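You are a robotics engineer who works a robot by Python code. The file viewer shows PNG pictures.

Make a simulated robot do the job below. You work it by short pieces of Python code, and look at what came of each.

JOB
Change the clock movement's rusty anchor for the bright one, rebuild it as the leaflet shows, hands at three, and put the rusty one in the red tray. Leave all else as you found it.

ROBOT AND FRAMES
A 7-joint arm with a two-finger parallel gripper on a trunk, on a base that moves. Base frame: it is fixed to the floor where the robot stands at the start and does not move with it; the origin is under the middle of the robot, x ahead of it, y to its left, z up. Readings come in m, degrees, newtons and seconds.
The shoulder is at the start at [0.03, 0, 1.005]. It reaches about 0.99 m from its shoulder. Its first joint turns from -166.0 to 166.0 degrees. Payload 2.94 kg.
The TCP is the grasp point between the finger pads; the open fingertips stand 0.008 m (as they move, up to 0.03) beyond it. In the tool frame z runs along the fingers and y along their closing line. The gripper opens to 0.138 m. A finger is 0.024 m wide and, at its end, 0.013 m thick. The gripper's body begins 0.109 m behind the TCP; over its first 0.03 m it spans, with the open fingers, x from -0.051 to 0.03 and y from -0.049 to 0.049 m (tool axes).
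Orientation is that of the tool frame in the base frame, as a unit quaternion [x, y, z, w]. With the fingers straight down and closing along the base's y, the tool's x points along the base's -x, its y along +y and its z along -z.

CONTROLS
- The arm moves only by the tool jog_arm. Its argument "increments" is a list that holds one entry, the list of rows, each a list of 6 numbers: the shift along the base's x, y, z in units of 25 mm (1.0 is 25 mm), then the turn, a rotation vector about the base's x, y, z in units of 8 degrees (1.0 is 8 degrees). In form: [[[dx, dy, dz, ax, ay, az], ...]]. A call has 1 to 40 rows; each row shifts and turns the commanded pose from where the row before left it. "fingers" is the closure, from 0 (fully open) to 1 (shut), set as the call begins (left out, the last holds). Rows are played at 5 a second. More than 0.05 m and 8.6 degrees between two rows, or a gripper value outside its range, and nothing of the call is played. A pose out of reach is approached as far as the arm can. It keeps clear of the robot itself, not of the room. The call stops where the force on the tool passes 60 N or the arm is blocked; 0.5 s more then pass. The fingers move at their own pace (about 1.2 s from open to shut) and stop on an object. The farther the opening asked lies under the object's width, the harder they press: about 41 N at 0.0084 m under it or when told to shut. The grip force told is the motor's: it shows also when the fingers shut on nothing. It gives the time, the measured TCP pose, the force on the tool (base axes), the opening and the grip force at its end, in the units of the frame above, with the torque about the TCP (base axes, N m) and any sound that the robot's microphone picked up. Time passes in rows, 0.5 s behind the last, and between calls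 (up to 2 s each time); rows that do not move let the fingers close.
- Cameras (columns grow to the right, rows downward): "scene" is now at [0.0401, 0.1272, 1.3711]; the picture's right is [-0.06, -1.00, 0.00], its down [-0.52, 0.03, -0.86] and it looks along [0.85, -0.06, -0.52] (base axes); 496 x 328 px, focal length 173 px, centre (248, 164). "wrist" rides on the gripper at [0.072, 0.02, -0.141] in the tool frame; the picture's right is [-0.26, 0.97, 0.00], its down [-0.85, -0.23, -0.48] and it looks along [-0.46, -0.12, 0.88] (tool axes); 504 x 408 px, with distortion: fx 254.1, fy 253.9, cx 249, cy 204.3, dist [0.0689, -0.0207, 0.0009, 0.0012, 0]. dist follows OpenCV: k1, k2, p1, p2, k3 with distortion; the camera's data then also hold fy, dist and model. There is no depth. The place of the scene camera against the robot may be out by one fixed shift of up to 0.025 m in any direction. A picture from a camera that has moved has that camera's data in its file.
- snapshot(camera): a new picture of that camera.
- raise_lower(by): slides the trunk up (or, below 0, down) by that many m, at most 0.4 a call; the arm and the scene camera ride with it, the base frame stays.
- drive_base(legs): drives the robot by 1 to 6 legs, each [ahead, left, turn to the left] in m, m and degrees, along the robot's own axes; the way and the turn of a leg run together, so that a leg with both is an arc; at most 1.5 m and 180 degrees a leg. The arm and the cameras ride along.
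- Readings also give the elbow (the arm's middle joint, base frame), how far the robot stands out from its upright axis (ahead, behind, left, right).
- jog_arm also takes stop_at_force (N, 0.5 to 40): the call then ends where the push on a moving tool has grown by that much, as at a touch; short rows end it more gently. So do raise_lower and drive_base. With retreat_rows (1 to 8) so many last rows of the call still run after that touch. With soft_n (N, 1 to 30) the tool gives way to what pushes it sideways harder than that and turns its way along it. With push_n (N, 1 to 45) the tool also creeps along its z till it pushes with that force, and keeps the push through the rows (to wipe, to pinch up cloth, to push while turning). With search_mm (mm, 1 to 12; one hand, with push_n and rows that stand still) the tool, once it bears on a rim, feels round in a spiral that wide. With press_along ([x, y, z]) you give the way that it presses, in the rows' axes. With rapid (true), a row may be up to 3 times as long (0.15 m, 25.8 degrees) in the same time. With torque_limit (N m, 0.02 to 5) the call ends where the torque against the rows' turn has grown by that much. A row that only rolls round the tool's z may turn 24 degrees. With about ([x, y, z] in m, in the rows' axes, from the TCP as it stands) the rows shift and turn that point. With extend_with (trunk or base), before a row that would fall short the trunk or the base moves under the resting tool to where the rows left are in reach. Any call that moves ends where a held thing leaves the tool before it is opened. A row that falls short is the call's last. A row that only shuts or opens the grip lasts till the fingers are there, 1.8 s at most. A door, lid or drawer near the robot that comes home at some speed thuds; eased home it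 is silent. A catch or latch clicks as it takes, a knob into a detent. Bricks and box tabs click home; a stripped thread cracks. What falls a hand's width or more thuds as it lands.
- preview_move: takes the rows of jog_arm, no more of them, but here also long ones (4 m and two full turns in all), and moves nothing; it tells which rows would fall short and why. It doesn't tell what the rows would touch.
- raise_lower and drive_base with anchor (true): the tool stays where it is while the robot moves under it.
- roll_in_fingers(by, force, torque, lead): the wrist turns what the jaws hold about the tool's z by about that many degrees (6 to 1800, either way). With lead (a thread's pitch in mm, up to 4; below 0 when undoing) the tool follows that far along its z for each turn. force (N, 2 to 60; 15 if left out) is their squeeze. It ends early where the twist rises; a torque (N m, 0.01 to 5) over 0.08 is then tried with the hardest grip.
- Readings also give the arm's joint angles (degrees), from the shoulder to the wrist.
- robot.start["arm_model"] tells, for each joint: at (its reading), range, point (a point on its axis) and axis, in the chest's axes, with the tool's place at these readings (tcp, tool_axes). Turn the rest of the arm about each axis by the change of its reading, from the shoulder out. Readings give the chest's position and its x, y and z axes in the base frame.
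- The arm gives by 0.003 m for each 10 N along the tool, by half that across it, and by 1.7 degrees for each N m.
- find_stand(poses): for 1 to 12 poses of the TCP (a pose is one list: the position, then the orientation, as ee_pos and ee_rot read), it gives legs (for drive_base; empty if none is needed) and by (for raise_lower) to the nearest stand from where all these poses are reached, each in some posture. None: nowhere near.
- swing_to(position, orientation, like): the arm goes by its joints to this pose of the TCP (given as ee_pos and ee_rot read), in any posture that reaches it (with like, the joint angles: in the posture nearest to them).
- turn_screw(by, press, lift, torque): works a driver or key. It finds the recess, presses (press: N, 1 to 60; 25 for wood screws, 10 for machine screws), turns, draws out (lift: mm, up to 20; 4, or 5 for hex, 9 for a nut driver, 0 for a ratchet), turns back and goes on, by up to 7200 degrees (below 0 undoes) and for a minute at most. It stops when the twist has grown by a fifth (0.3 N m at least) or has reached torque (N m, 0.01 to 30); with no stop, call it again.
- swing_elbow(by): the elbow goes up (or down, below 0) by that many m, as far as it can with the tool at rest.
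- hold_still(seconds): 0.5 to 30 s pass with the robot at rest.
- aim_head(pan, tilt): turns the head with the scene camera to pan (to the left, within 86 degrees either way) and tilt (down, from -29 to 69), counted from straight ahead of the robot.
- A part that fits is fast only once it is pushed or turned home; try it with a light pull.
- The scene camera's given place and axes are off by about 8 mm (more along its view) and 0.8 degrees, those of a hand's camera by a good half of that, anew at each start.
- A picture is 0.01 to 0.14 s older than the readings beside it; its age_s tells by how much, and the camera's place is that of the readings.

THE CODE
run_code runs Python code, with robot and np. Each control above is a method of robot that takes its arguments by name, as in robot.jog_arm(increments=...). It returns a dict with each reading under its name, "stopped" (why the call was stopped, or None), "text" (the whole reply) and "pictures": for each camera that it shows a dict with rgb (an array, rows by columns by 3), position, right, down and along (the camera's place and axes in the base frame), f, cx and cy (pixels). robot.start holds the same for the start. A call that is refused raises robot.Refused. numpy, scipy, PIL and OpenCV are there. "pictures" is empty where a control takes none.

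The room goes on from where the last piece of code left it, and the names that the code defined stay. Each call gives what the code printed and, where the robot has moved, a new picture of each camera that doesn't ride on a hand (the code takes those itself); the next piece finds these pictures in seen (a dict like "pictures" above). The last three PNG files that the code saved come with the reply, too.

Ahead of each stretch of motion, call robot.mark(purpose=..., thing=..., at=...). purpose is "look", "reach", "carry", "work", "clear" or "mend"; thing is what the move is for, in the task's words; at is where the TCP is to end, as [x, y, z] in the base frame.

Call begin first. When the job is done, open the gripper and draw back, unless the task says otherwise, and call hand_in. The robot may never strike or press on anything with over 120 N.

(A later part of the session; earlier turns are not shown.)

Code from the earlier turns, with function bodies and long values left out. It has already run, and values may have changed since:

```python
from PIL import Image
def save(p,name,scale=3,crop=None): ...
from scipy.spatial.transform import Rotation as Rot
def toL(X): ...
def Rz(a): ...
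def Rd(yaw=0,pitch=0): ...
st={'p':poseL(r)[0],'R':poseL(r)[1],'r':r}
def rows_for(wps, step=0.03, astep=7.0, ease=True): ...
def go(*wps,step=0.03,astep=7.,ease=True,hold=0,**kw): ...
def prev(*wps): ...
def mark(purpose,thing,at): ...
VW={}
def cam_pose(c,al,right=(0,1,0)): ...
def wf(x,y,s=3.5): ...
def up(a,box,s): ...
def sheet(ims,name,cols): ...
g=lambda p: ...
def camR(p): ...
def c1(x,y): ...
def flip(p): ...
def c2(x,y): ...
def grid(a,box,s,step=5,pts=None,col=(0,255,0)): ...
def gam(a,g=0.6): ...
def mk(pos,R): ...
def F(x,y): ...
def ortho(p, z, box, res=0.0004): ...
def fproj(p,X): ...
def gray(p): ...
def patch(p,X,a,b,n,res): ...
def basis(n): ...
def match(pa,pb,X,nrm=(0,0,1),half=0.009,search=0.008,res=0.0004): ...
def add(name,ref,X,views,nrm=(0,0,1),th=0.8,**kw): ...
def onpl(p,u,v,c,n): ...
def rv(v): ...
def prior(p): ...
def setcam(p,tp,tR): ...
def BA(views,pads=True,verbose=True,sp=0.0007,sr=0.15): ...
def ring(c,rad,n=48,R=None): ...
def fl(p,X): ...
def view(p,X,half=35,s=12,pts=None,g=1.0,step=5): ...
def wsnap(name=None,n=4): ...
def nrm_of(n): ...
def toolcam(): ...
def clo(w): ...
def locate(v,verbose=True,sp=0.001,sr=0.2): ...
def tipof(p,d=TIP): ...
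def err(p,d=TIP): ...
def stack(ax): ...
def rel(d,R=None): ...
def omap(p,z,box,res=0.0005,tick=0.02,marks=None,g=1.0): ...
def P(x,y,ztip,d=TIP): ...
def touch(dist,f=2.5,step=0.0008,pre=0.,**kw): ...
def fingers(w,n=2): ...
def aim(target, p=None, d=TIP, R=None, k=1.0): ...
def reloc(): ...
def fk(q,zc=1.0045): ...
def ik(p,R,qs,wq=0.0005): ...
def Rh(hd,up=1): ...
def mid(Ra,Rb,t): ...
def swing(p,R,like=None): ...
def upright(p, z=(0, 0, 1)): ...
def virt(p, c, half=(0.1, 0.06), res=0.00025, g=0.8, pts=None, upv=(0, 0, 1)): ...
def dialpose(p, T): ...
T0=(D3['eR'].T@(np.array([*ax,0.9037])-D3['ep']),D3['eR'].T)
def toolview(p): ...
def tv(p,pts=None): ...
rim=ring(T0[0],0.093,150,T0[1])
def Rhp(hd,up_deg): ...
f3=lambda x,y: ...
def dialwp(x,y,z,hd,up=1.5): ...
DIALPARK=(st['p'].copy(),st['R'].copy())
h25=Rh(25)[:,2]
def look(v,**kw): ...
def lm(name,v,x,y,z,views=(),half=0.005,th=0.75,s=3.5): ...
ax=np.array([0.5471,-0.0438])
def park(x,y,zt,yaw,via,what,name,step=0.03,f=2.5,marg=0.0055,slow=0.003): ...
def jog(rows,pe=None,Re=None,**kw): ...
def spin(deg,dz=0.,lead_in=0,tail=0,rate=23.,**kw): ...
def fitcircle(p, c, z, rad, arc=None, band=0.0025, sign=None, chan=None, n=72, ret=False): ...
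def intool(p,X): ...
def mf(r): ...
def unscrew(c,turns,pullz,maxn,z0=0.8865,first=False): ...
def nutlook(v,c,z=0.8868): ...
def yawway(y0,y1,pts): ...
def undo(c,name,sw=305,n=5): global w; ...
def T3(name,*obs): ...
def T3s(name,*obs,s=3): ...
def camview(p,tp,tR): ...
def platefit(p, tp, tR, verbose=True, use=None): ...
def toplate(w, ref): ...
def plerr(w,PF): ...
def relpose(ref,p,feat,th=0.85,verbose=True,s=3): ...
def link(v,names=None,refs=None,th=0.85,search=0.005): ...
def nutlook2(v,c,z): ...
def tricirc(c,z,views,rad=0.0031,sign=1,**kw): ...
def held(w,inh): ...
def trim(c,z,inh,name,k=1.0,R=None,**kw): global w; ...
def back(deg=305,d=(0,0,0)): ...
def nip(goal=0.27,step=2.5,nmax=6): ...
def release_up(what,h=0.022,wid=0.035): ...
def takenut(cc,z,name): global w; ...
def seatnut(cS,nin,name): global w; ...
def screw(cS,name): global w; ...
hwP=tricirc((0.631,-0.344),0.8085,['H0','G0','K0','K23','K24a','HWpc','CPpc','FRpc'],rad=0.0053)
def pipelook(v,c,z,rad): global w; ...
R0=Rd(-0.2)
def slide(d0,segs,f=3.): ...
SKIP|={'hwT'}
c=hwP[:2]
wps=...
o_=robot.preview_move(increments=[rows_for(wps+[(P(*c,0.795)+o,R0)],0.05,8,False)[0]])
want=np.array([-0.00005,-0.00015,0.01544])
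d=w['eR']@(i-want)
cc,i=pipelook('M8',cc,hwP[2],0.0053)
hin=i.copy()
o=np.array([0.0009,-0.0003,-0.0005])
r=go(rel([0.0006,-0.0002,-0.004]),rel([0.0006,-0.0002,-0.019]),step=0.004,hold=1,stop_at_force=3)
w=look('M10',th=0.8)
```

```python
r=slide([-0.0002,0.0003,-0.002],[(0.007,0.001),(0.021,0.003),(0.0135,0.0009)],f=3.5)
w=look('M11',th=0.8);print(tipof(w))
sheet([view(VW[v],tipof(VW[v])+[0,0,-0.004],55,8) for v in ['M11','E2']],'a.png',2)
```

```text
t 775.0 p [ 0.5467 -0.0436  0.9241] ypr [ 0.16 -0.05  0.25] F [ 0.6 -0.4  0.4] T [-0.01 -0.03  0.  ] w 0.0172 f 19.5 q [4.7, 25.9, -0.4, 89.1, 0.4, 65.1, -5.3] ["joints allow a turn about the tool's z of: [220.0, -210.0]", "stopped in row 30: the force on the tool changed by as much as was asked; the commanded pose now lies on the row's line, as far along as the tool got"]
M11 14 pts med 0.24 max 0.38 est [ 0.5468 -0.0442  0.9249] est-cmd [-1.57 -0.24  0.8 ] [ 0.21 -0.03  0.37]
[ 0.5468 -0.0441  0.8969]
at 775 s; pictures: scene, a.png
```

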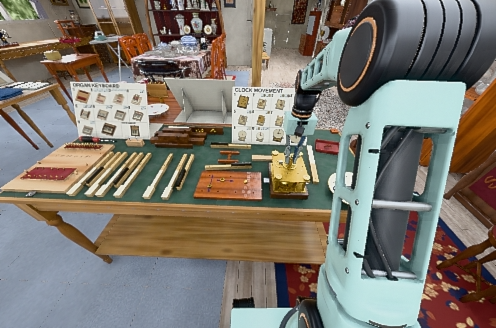

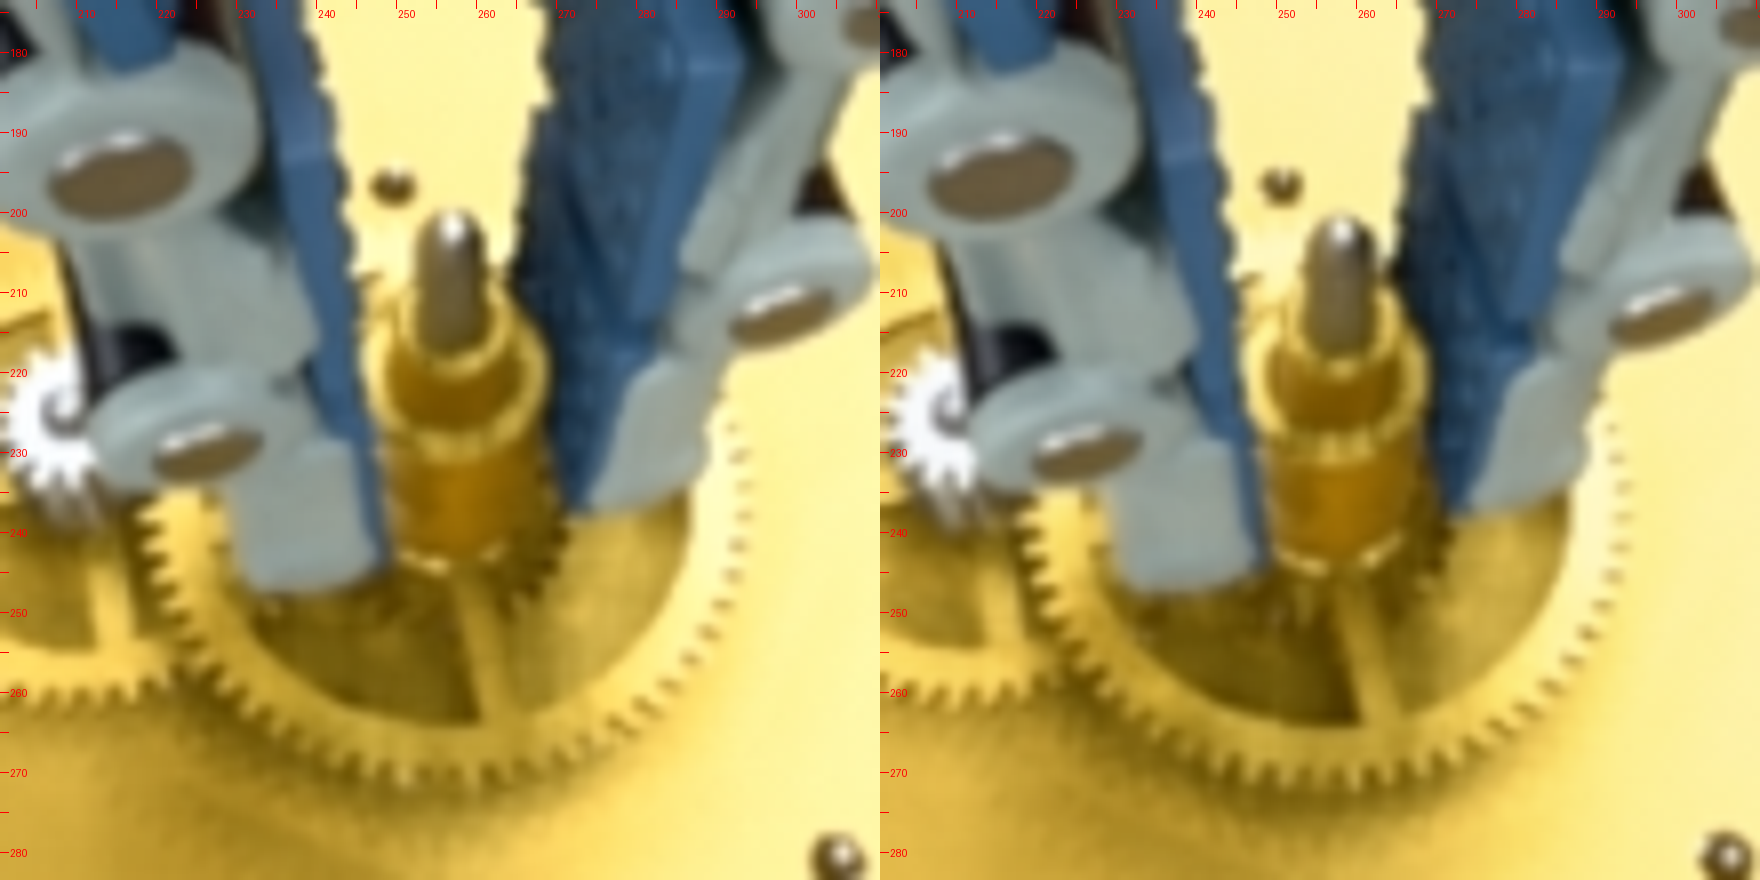

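```python
for v in ['D0','D1','D2','D3','D4','D5','D6','D7','D8','D9','D10','D11','E0']:
    p=VW[v];R=p['eR'];print(v,'cmd',np.round(p['cp'],4),'est',np.round(p['ep'],4),'read',np.round(p['tp'],4),'z',np.round(R[:,2],3),'y',np.round(R[:,1],3),p['w'],p['q'])
print(DIALPARK); print(rim.shape, T0 if not isinstance(T0,dict) else 'dict')
sheet([Image.fromarray(flip(VW[v]).astype(np.uint8)).resize((630,510),Image.LANCZOS) for v in ['D1','D3','D4','D5','D6','D8','D9','D10','D11']],'a.png',3)
```

```text
D0 cmd [ 0.4956 -0.1913  1.0335] est [ 0.4954 -0.1906  1.033 ] read [ 0.4954 -0.1914  1.0329] z [-0.082  0.945 -0.318] y [-0.318  0.277  0.907] 0.0224 [61.8, 64.0, 52.0, 49.3, 19.8, 115.1, -35.0]
D1 cmd [ 0.5156 -0.1913  0.9035] est [ 0.5155 -0.1906  0.904 ] read [ 0.5137 -0.1896  0.9041] z [0.21  0.978 0.002] y [-0.004 -0.001  1.   ] 0.0224 [69.9, 76.3, 46.3, 65.4, 31.2, 96.7, -31.0]
D2 cmd [ 0.5277 -0.1352  0.9026] est [ 0.5276 -0.1354  0.9034] read [ 0.5269 -0.1363  0.9027] z [0.21  0.978 0.002] y [-0.003 -0.001  1.   ] 0.0144 [69.0, 73.7, 47.5, 75.1, 32.9, 88.4, -33.7]
D3 cmd [ 0.5277 -0.1352  0.9026] est [ 0.5274 -0.1355  0.903 ] read [ 0.5268 -0.1365  0.9024] z [0.21  0.978 0.001] y [-0.003 -0.     1.   ] 0.002 [69.0, 73.7, 47.4, 75.1, 32.9, 88.4, -33.7]
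D4 cmd [ 0.5277 -0.1352  0.9076] est [ 0.5279 -0.1359  0.9082] read [ 0.5282 -0.1335  0.9064] z [ 0.207  0.978 -0.006] y [0.004 0.005 1.   ] 0.002 [69.0, 73.1, 47.5, 75.3, 32.9, 88.3, -33.4]
D5 cmd [ 0.5277 -0.1352  0.9236] est [ 0.5282 -0.1357  0.9239] read [ 0.5288 -0.1348  0.9248] z [0.209 0.978 0.023] y [-0.003 -0.023  1.   ] 0.002 [69.5, 72.4, 48.4, 75.7, 34.4, 89.1, -32.4]
D6 cmd [ 0.5277 -0.1352  0.9786] est [ 0.5274 -0.1357  0.9782] read [ 0.5276 -0.1348  0.978 ] z [0.21  0.977 0.025] y [-0.004 -0.025  1.   ] 0.002 [70.8, 67.0, 50.7, 77.3, 37.2, 89.9, -28.7]
D7 cmd [ 0.3948 -0.3397  0.828 ] est [ 0.3945 -0.3395  0.8279] read [ 0.3933 -0.3397  0.8283] z [0.905 0.426 0.023] y [-0.02  -0.012  1.   ] 0.002 [106.9, 72.3, 39.9, 100.9, 51.7, 65.3, -59.5]
D8 cmd [ 0.3948 -0.3397  0.8162] est [ 0.3951 -0.3394  0.8166] read [ 0.3948 -0.3388  0.8163] z [0.904 0.426 0.024] y [-0.021 -0.012  1.   ] 0.002 [106.4, 73.8, 39.3, 99.9, 51.3, 65.4, -60.2]
D9 cmd [ 0.3948 -0.3397  0.8159] est [ 0.3947 -0.3395  0.8171] read [ 0.3943 -0.3387  0.8164] z [0.907 0.421 0.009] y [-0.008 -0.004  1.   ] 0.002 [106.6, 73.1, 39.3, 100.6, 51.5, 64.5, -60.4]
D10 cmd [ 0.3948 -0.3397  0.8159] est [ 0.3952 -0.3398  0.8157] read [ 0.3946 -0.3397  0.8151] z [0.907 0.422 0.002] y [-0.001 -0.002  1.   ] 0.0137 [106.5, 72.8, 39.2, 100.7, 51.5, 64.3, -60.1]
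D11 cmd [ 0.3567 -0.3575  0.8159] est [ 0.3569 -0.3574  0.8166] read [ 0.3571 -0.358   0.8166] z [0.906 0.423 0.001] y [ 0.    -0.003  1.   ] 0.0137 [109.3, 71.9, 37.0, 98.9, 48.8, 69.0, -58.6]
E0 cmd [ 0.547  -0.0436  0.983 ] est [ 0.5465 -0.042   0.9841] read [ 0.5461 -0.0416  0.9837] z [-0.  0. -1.] y [0.002 1.    0.   ] 0.03 [33.9, 28.2, 42.0, 83.1, -19.0, 76.0, 9.4]
(array([ 0.3948, -0.3397,  0.8159]), array([[-0.4226,  0.    ,  0.9063],
       [ 0.9063,  0.    ,  0.4226],
       [ 0.    ,  1.    ,  0.    ]]))
(150, 3) (array([0.0001, 0.0006, 0.094 ]), array([[-0.9777,  0.2098, -0.003 ],
       [-0.0031, -0.0004,  1.    ],
       [ 0.2098,  0.9777,  0.0011]]))
at 775 s; pictures: a.png
```

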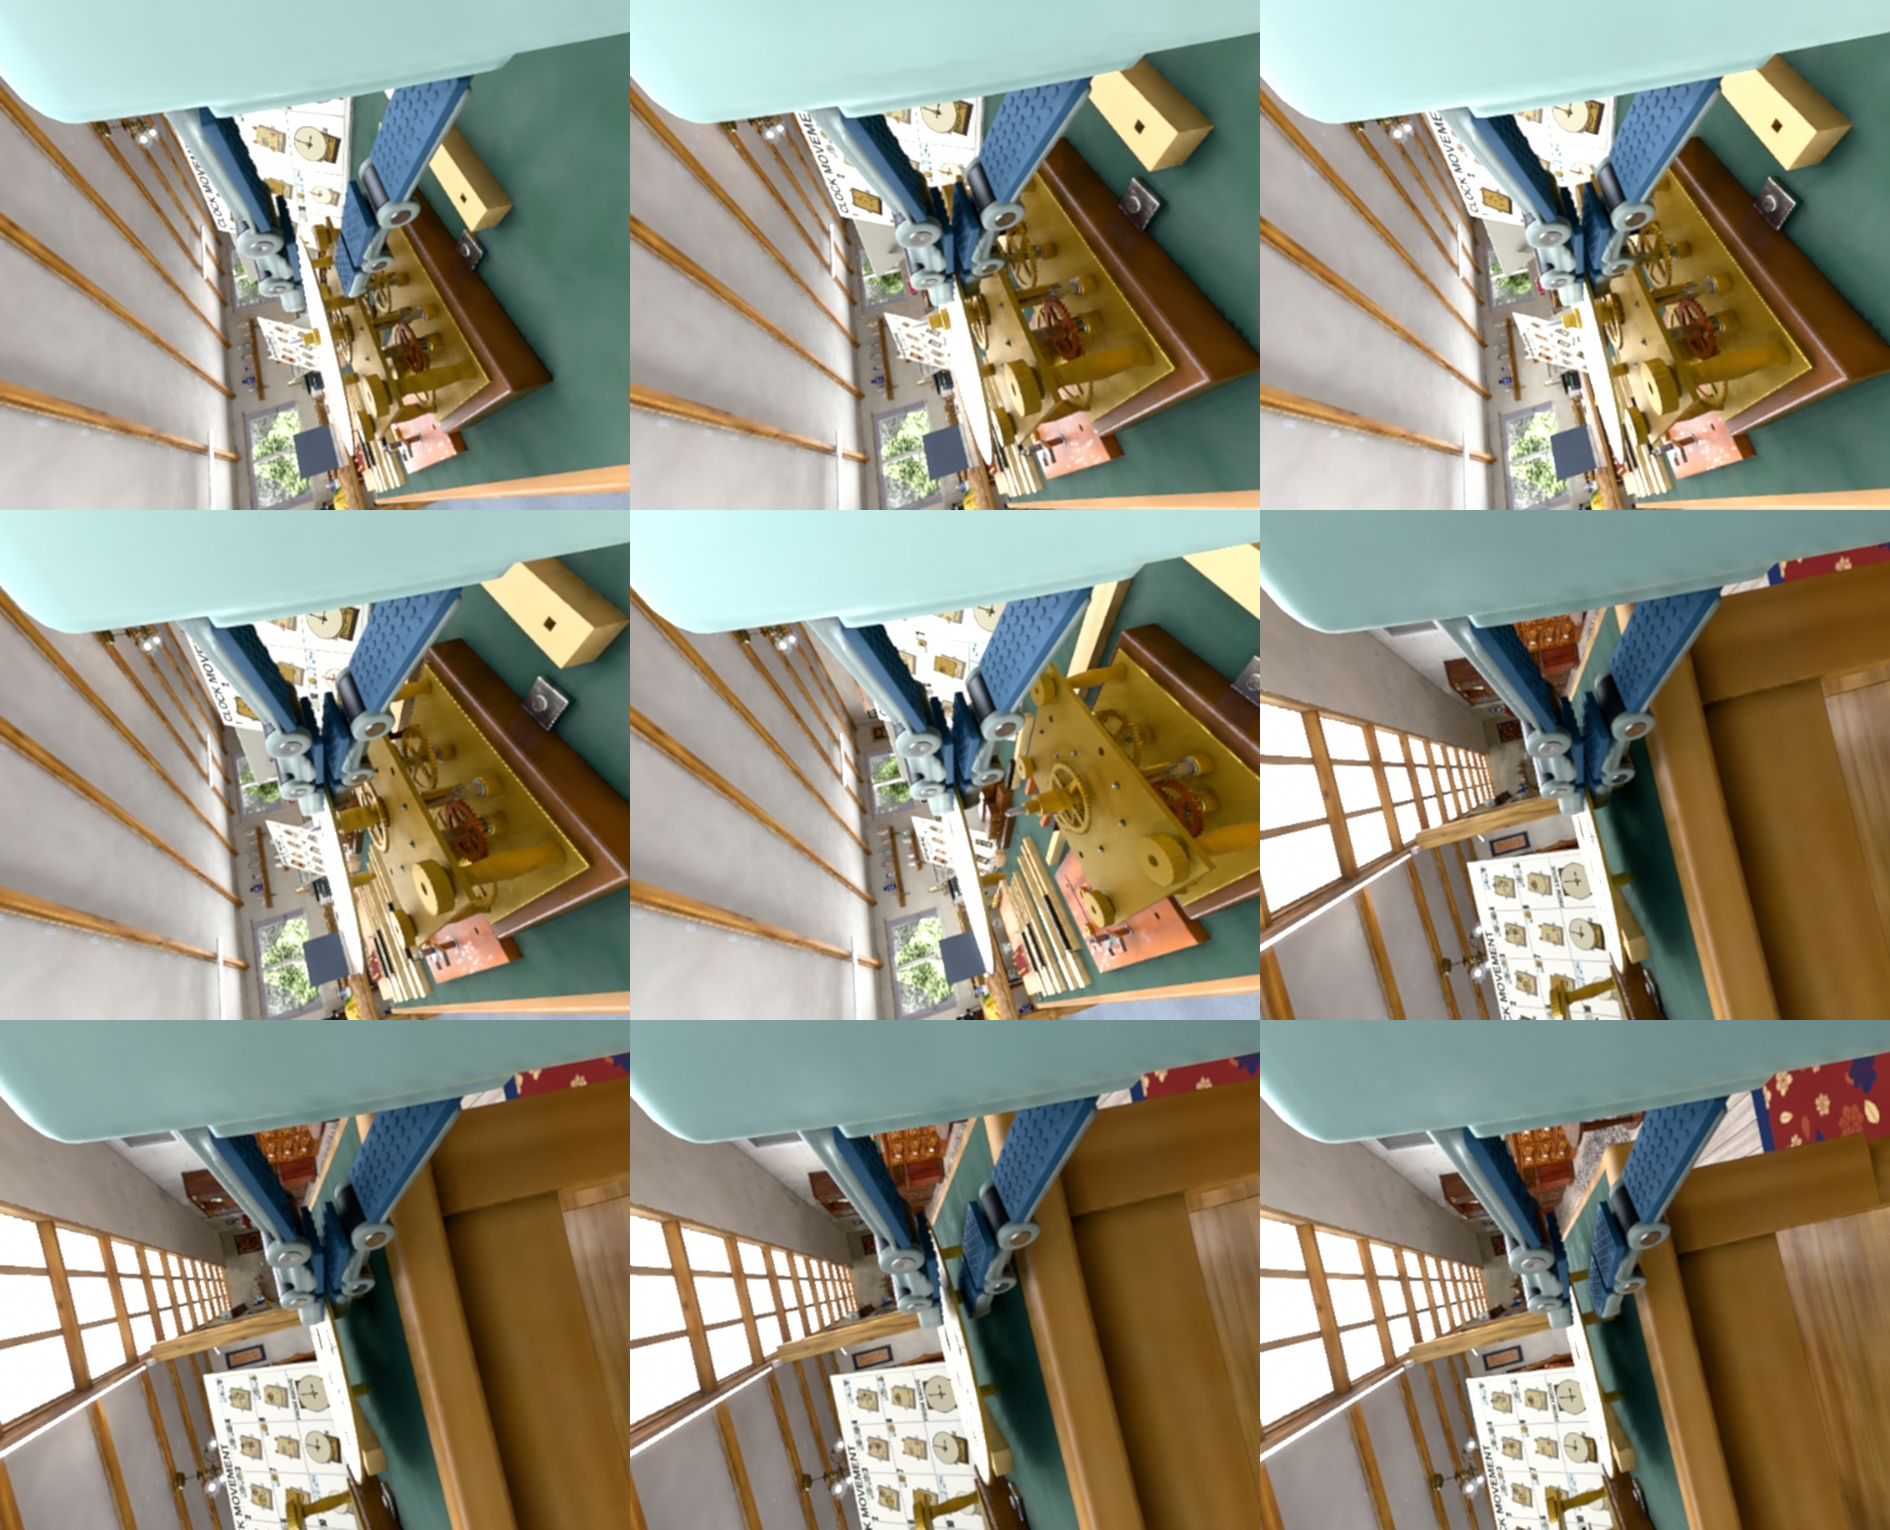

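```python
import linecache
r=release_up('hour wheel',h=0.05,wid=0.028)
w=look('M12',th=0.8)
st['R']=Rz(0.3)@st['R']
p0=DIALPARK[0].copy();Ra=Rh(25);Rb_=Rd(0)
way=[(P(0.543,-0.05,0.962),Rb_),(np.array([0.49,-0.15,1.0]),mid(Ra,Rb_,0.8)),(np.array([0.40,-0.29,0.96]),mid(Ra,Rb_,0.35)),(p0-h25*0.052+[0,0,0.05],Ra),(p0-h25*0.05+[0,0,0.012],Ra),(p0-h25*0.042,Ra)]
o_=robot.preview_move(increments=[rows_for(way+[(p0,Ra)],0.05,8,False)[0]]);print(o_['text'])
sheet([view(VW[v],[*ax,0.89],60,7) for v in ['M12','E0']],'a.png',2)
```

```text
t 776.5 p [ 0.5473 -0.0449  0.9742] ypr [ 0.16 -0.05  0.25] F [ 1.1  0.1 -0.2] T [0.02 0.02 0.02] w 0.0284 f 0.1 q [4.7, 23.7, -0.4, 84.0, 0.3, 72.4, -5.3] ["joints allow a turn about the tool's z of: [190.0, -180.0]"]
M12 20 pts med 0.24 max 0.46 est [ 0.5469 -0.0442  0.9747] est-cmd [-1.5  -0.19  0.64] [ 0.21 -0.1   0.34]
every row is in reach
at 777 s; pictures: scene, a.png
```

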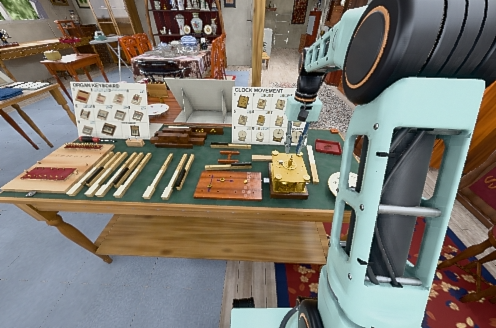

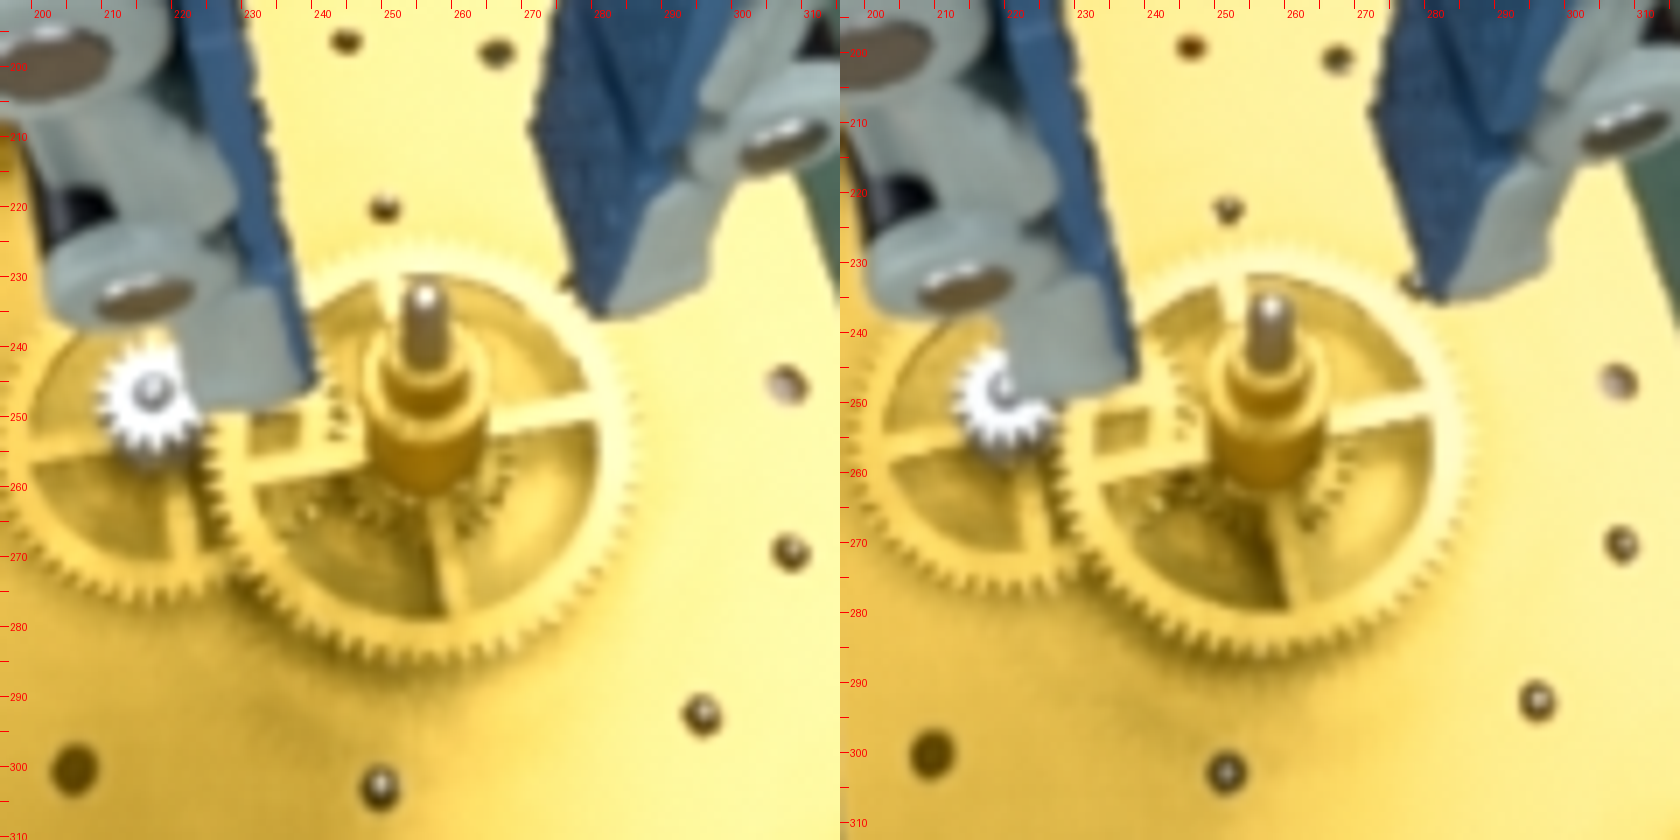

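```python
mark('reach','dial',p0)
r=go(*way,step=0.028,astep=6,hold=2,fingers=clo(0.0135))
print('elbow',toL(r['elbow']))
w=look('P0',th=0.8)
sheet([Image.fromarray(flip(VW[v]).astype(np.uint8)).resize((945,765),Image.LANCZOS) for v in ['P0','D11']],'a.png',2)
sheet([tv(VW[v],[rim+[0,0,0.042]])[0] for v in ['P0','D11']],'b.png',1)
```

```text
t 781.6 p [ 0.3547 -0.3583  0.8156] ypr [-64.95  -0.05  89.9 ] F [-0.2  0.1 -0.3] T [-0.   -0.02  0.01] w 0.0144 f 0.1 q [76.2, 63.2, -5.4, 98.5, 78.5, 98.7, -72.9] ['mean force: [-0.42, 0.47, -0.22]', "joints allow a turn about the tool's z of: [240.0, -100.0]"]
elbow [ 0.1066 -0.3268  1.1386]
P0 31 pts med 0.15 max 0.53 est [ 0.3556 -0.3586  0.8159] est-cmd [-1.17 -1.13  0.03] [ 0.07 -0.03  0.04]
at 782 s; pictures: scene, a.png, b.png
```

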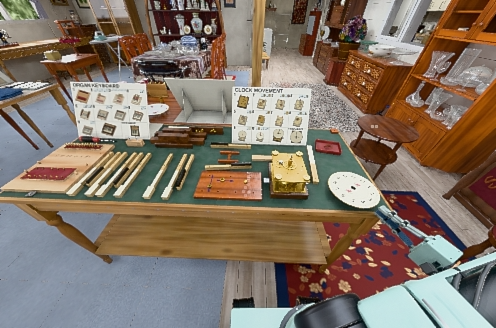

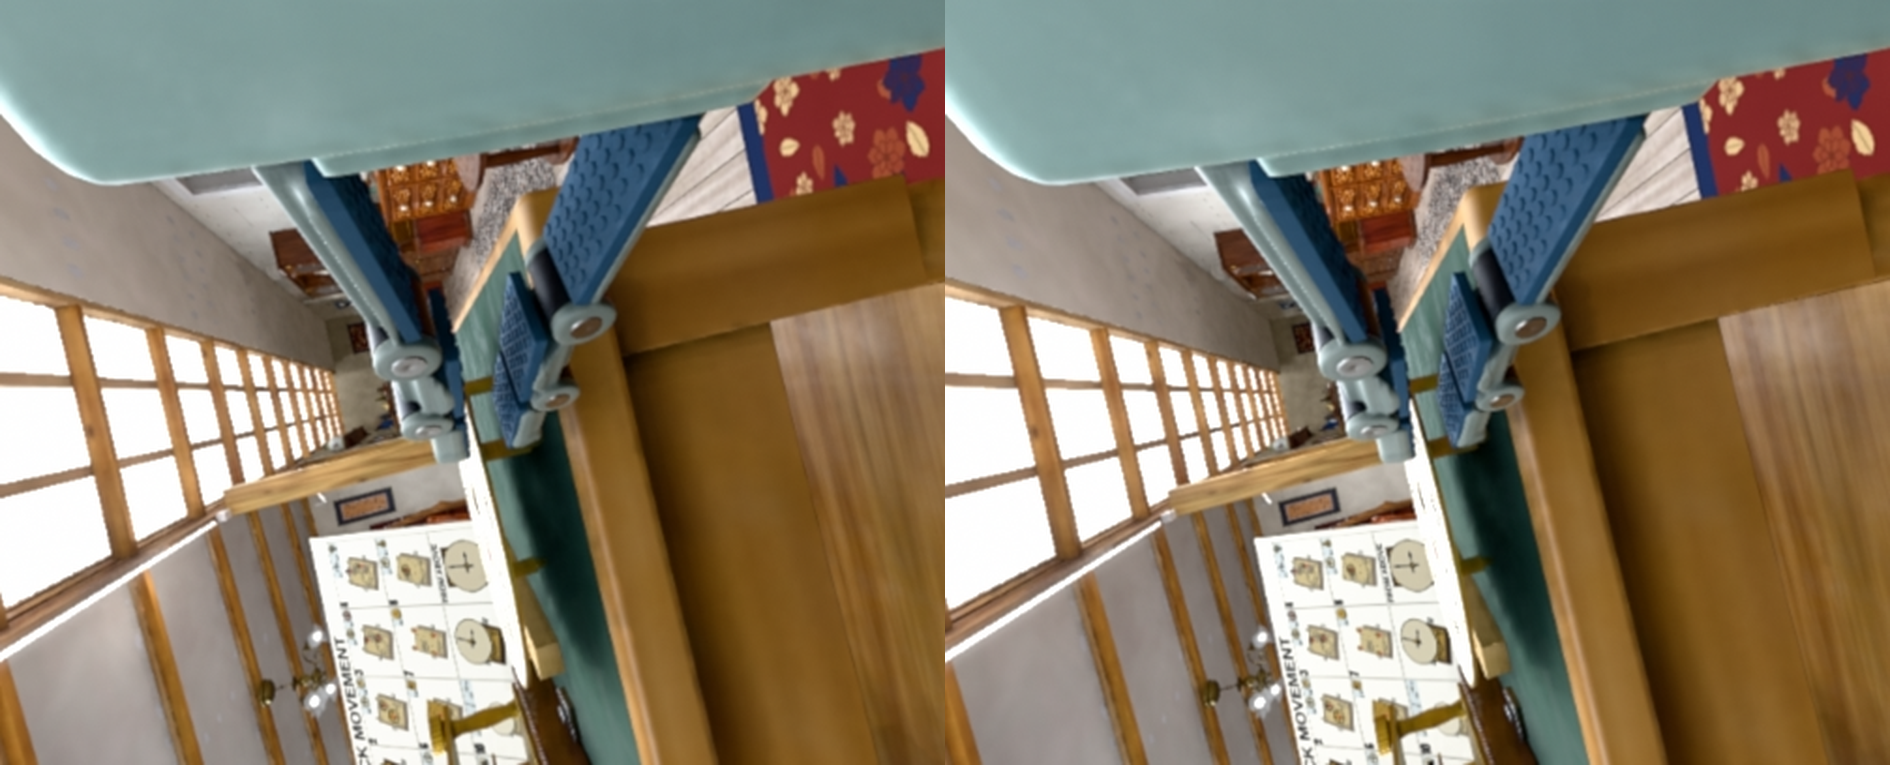

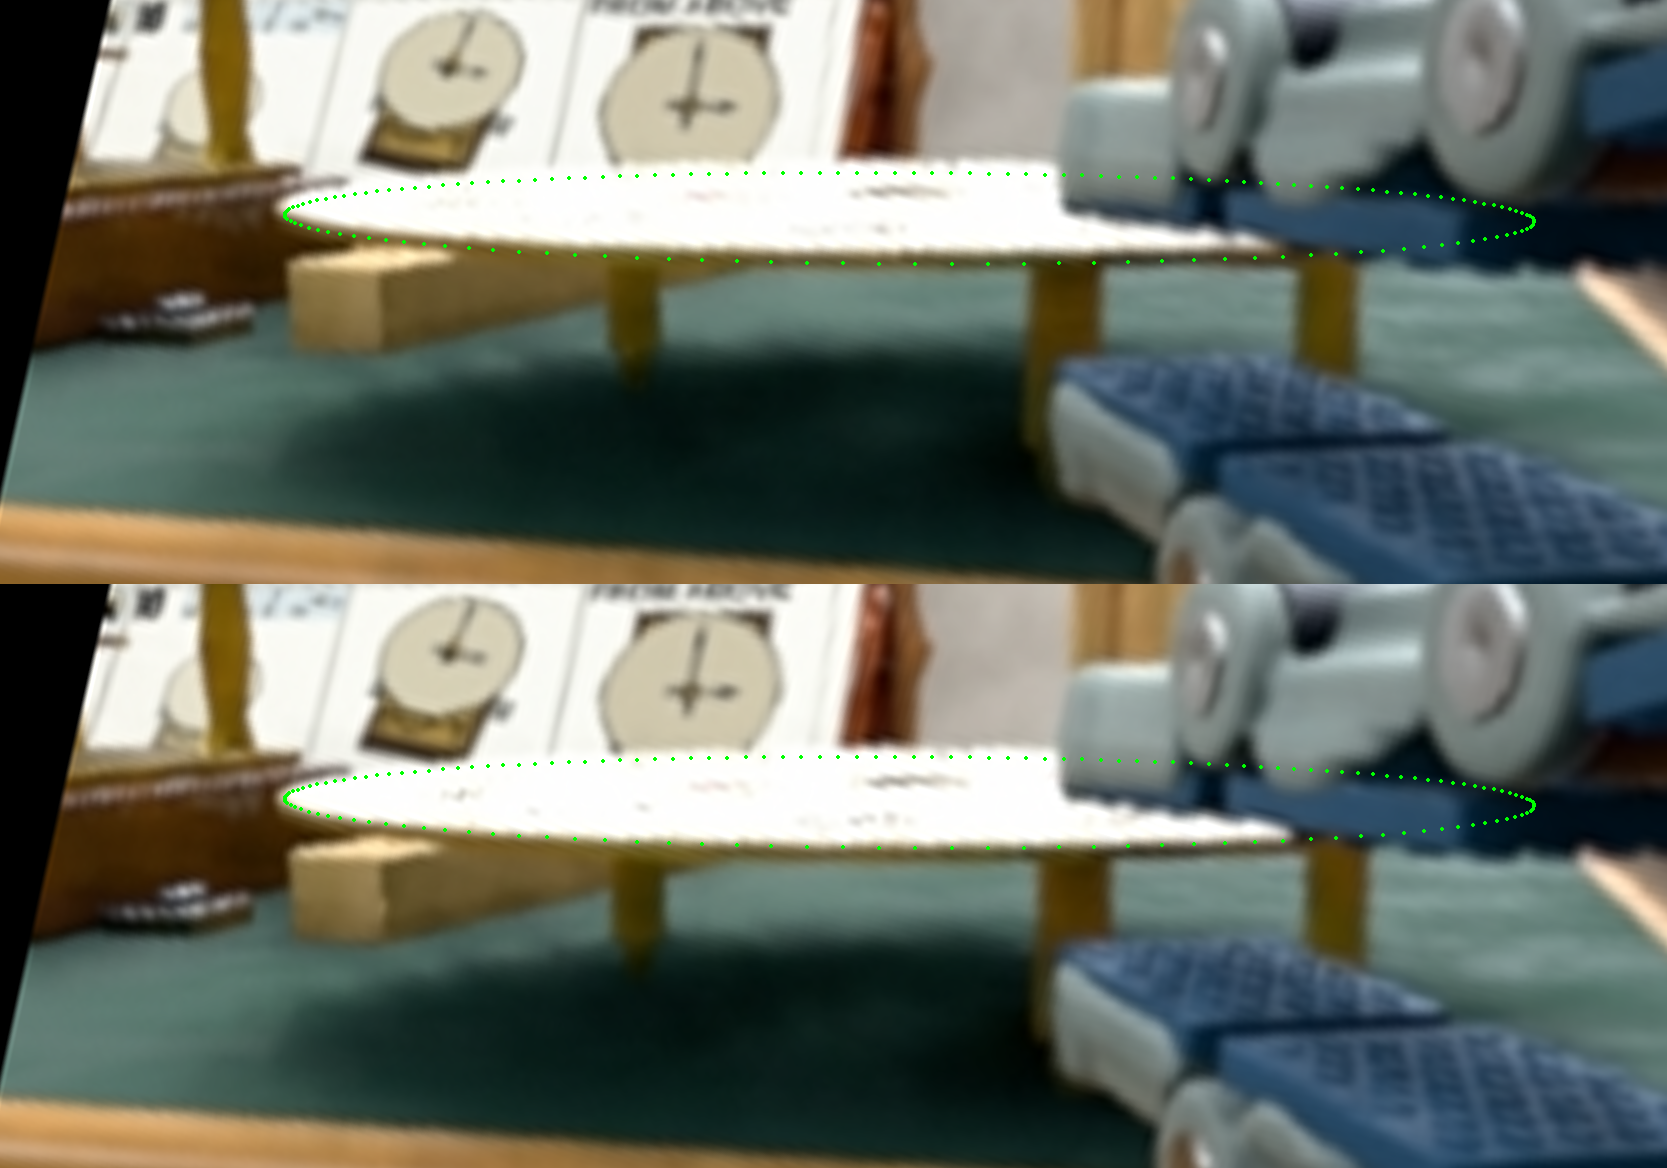

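```python
d=VW['D10']['ep']+[0,0,0.0006]-w['ep'];print(d)
r=go(rel(d*0.3+[0.0008,0.0008,0.0004]),rel(d),step=0.008,hold=2,stop_at_force=3)
w=look('P1',th=0.8);print(w['ep']-VW['D10']['ep'],Rot.from_matrix(w['eR']@VW['D10']['eR'].T).as_rotvec(degrees=True))
sheet([tv(VW[v],[rim])[0] for v in ['P1','D10']],'b.png',1)
```

```text
[0.0396 0.0188 0.0004]
t 784.1 p [ 0.3946 -0.3382  0.816 ] ypr [-64.88   0.08  89.77] F [-0.6 -0.1 -0.7] T [0.   0.02 0.01] w 0.0144 f 0.1 q [73.0, 62.2, -2.9, 100.9, 81.8, 95.0, -73.6] ['mean force: [0.14, -0.41, 0.16]', "joints allow a turn about the tool's z of: [240.0, -100.0]"]
P1 29 pts med 0.17 max 0.42 est [ 0.3957 -0.3385  0.8163] est-cmd [-0.68  0.18  0.01] [ 0.02 -0.03  0.01]
[0.0005 0.0013 0.0006] [-0.1027  0.0188  0.0715]
at 784 s; pictures: scene, b.png
```

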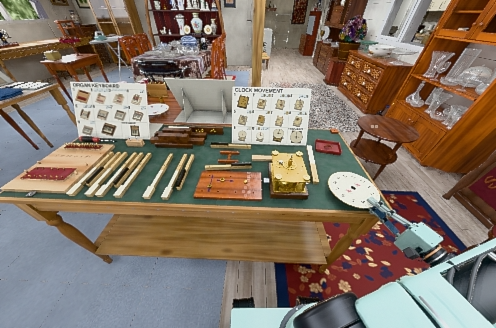

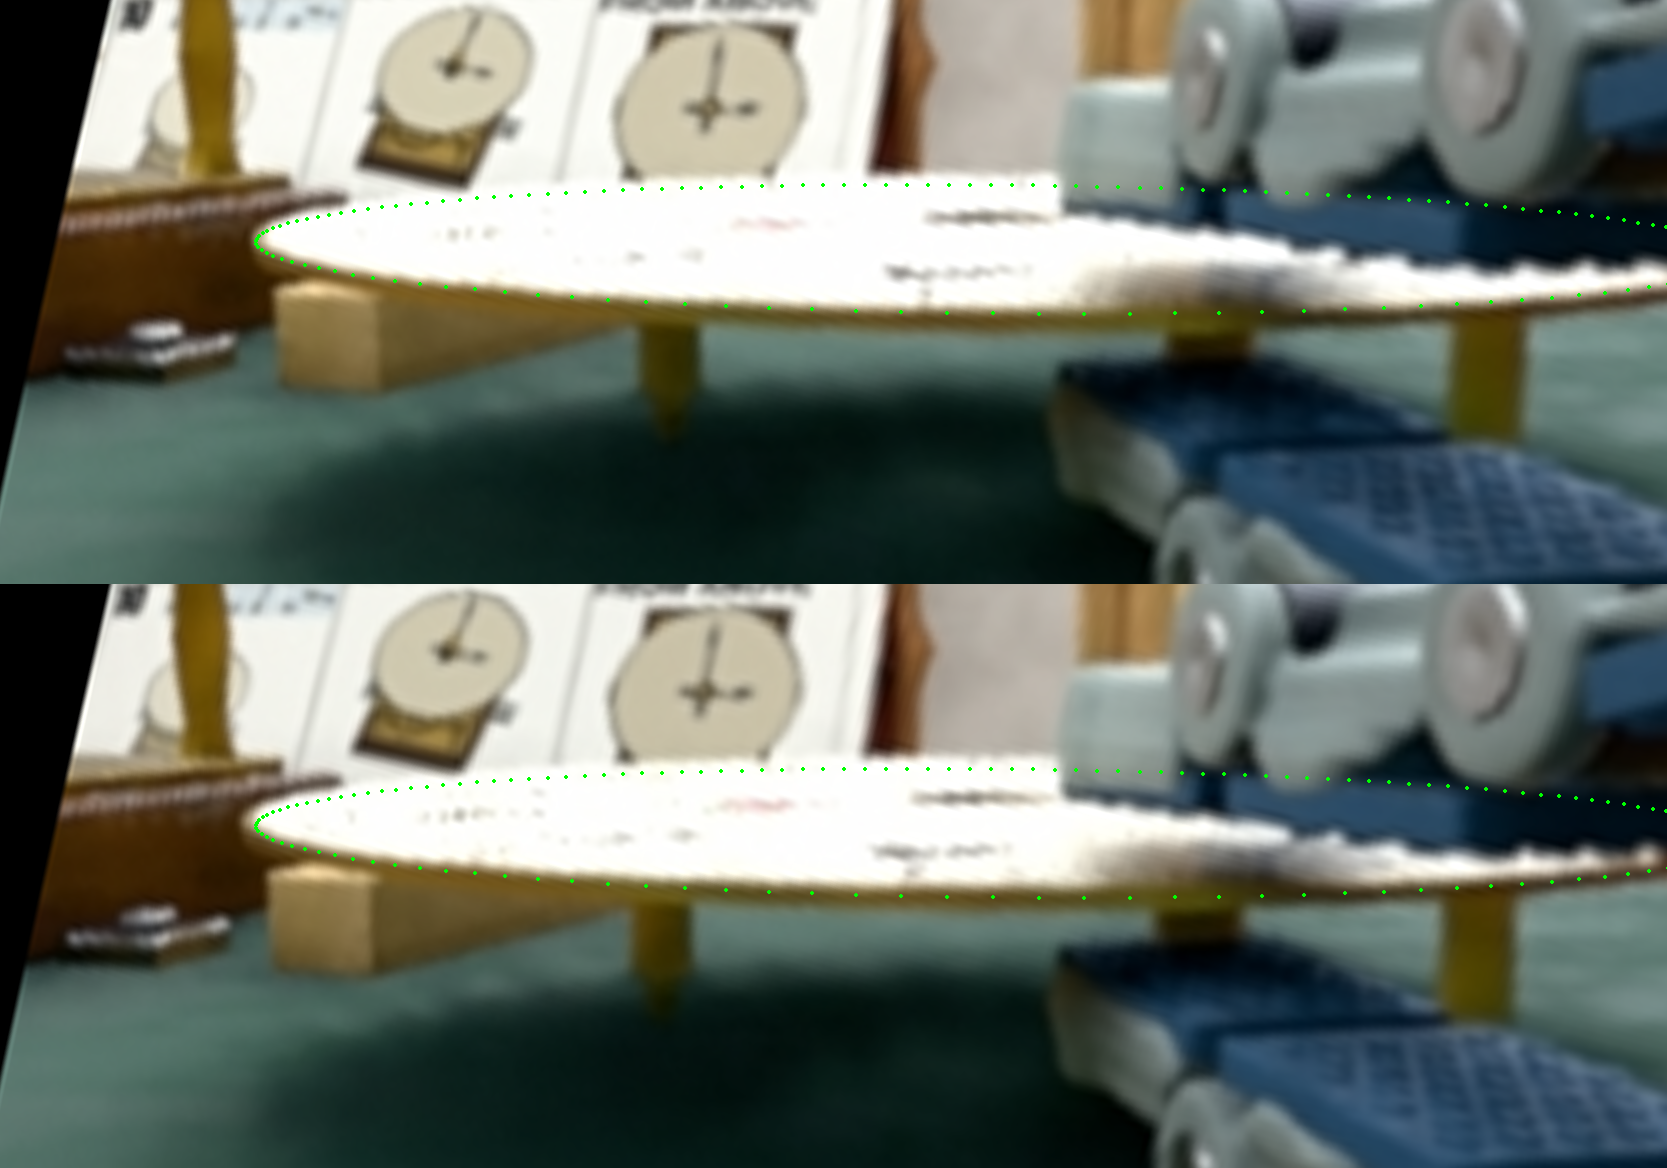

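```python
r=jog([[0.]*6]*3,st['p'],st['R'],fingers=1.0)
w=look('P2',th=0.8);print(w['ep']-VW['D9']['ep'])
mark('carry','dial',[0.5277,-0.1352,0.9026])
r=go(rel([0,0,0.004],Rhp(25,1.0)),rel([0,0,0.03],Rhp(25,1.5)),step=0.006,astep=1,hold=2)
w=look('P3',th=0.8);print(mf(r))
sheet([tv(VW[v],[rim])[0] for v in ['P3','D7','D6']],'b.png',1)
def dwp(x,y,z,hd): return dialwp(x,y,z,hd)
wayD=[dialwp(0.483,-0.29,0.91,30),dialwp(0.505,-0.22,0.965,48),dialwp(0.535,-0.12,0.985,68),dialwp(0.546,-0.055,0.985,77),dialwp(0.5471,-0.0438,0.975,78)]
prev(*wayD,dialwp(0.5471,-0.0438,0.90,78),(np.array([0.5156,-0.1913,0.9035]),Rh(78)))
```

```text
t 785.1 p [ 0.3941 -0.3378  0.8158] ypr [-64.88   0.03  89.92] F [0.7 0.2 2.3] T [ 0.03 -0.04  0.03] w 0.002 f 37.2 q [73.0, 62.2, -2.8, 100.9, 81.8, 95.0, -73.6] ['mean force: [-0.09, 0.08, 1.2]', "joints allow a turn about the tool's z of: [240.0, -100.0]"]
P2 29 pts med 0.15 max 0.48 est [ 0.3955 -0.3385  0.8169] est-cmd [-0.85  0.2   0.57] [ 0.05 -0.13  0.01]
[ 0.0008  0.001  -0.0003]
t 787.2 p [ 0.3945 -0.3385  0.8458] ypr [-65.16   0.16  91.33] F [ 0.5 -1.  -3.2] T [-0.13  0.3   0.01] w 0.002 f 37.8 q [72.8, 58.9, -3.2, 102.7, 82.4, 96.8, -72.3] ['mean force: [0.08, -0.11, -3.41]', "joints allow a turn about the tool's z of: [240.0, -100.0]"]
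P3 29 pts med 0.16 max 0.46 est [ 0.3954 -0.3391  0.8463] est-cmd [-0.93 -0.37  0.01] [-0.15  0.07 -0.01]
[-0.0171  0.1349 -3.41  ]
every row is in reach
at 787 s; pictures: scene, b.png
```

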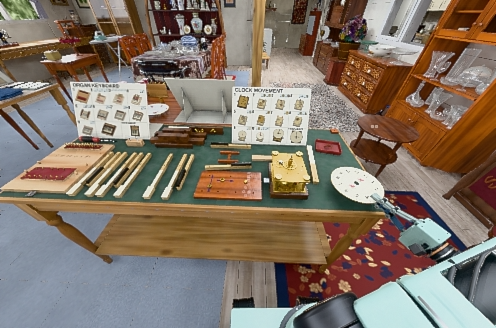

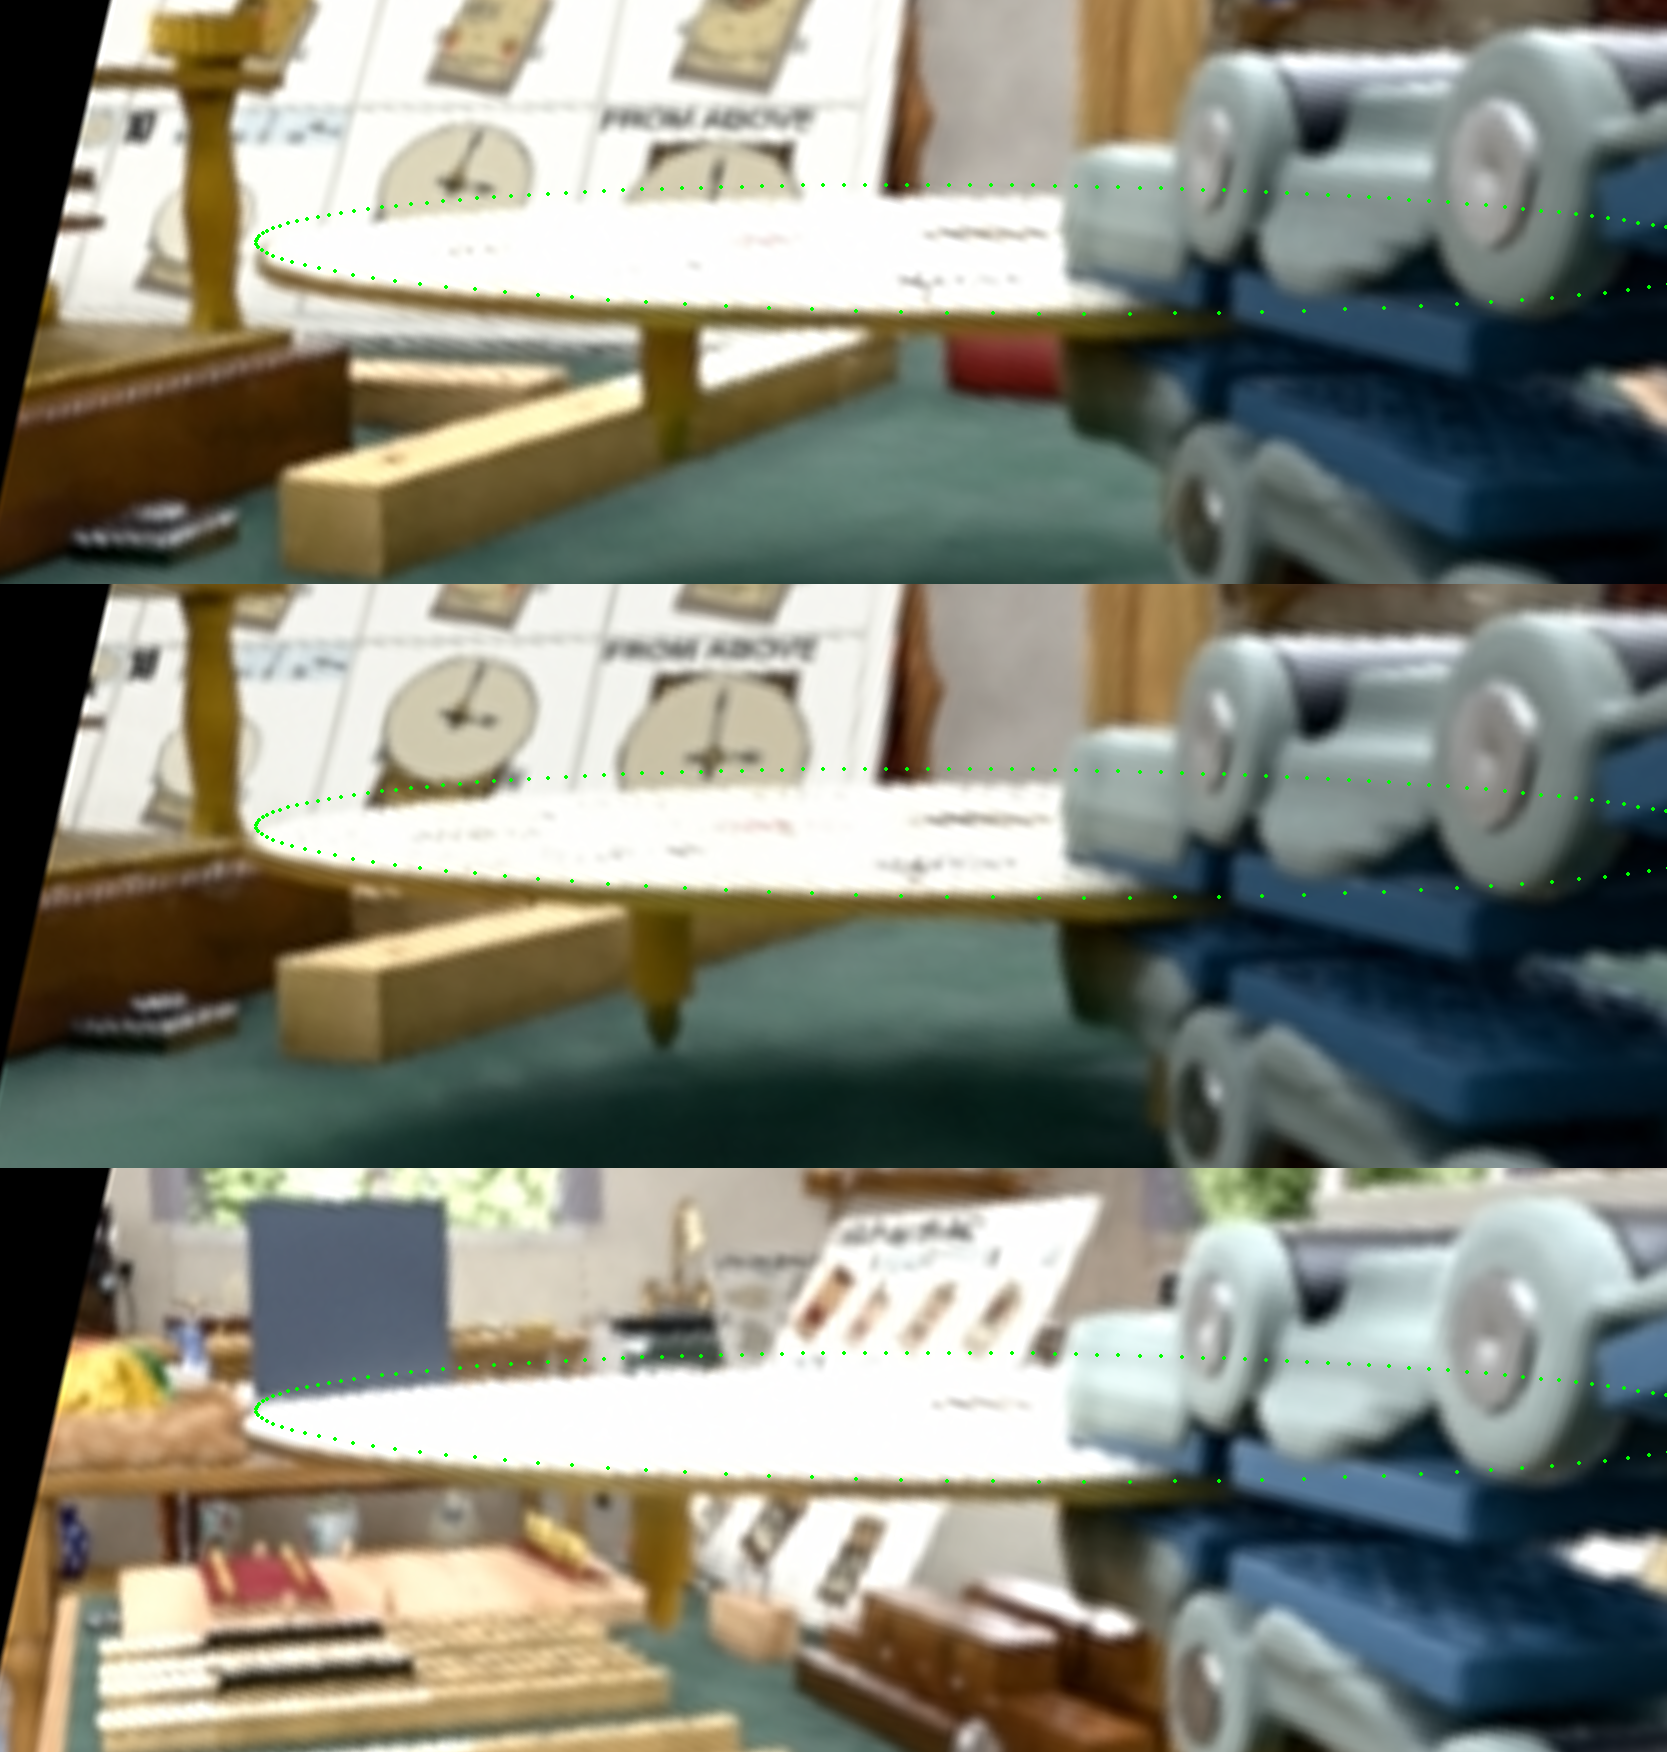

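```python
DT=np.array([0.5262,-0.1342]);RD=Rhp(78,1.5)
r=go(*wayD[:-1],(np.array([*DT,0.98])+[0.0005,0,0],RD),(np.array([*DT,0.955])+[0.0005,0,0],RD),step=0.018,astep=4,hold=2)
print('elbow',toL(r['elbow']))
w=look('P4',th=0.8);print(w['ep'][:2]-DT,Rot.from_matrix(w['eR']@VW['D6']['eR'].T).as_rotvec(degrees=True))
sheet([tv(VW[v],[rim])[0] for v in ['P4','D6']],'b.png',1)
save(flip(w),'a.png',3)
```

```text
t 792.1 p [ 0.5253 -0.1352  0.9542] ypr [-12.46  -0.06  91.32] F [-0.7 -0.6 -3. ] T [-0.27  0.08 -0.01] w 0.002 f 37.5 q [53.8, 58.7, 18.4, 77.8, 57.9, 102.9, -44.0] ['mean force: [0.2, -0.53, -3.53]', "joints allow a turn about the tool's z of: [220.0, -190.0]"]
elbow [ 0.2301 -0.255   1.1621]
P4 16 pts med 0.36 max 2.28 est [ 0.5248 -0.1345  0.9542] est-cmd [-1.9  -0.27 -0.85] [-0.06 -0.05 -0.37]
[-0.0014 -0.0003] [-0.0121 -0.1339 -0.2187]
at 792 s; pictures: scene, b.png, a.png
```

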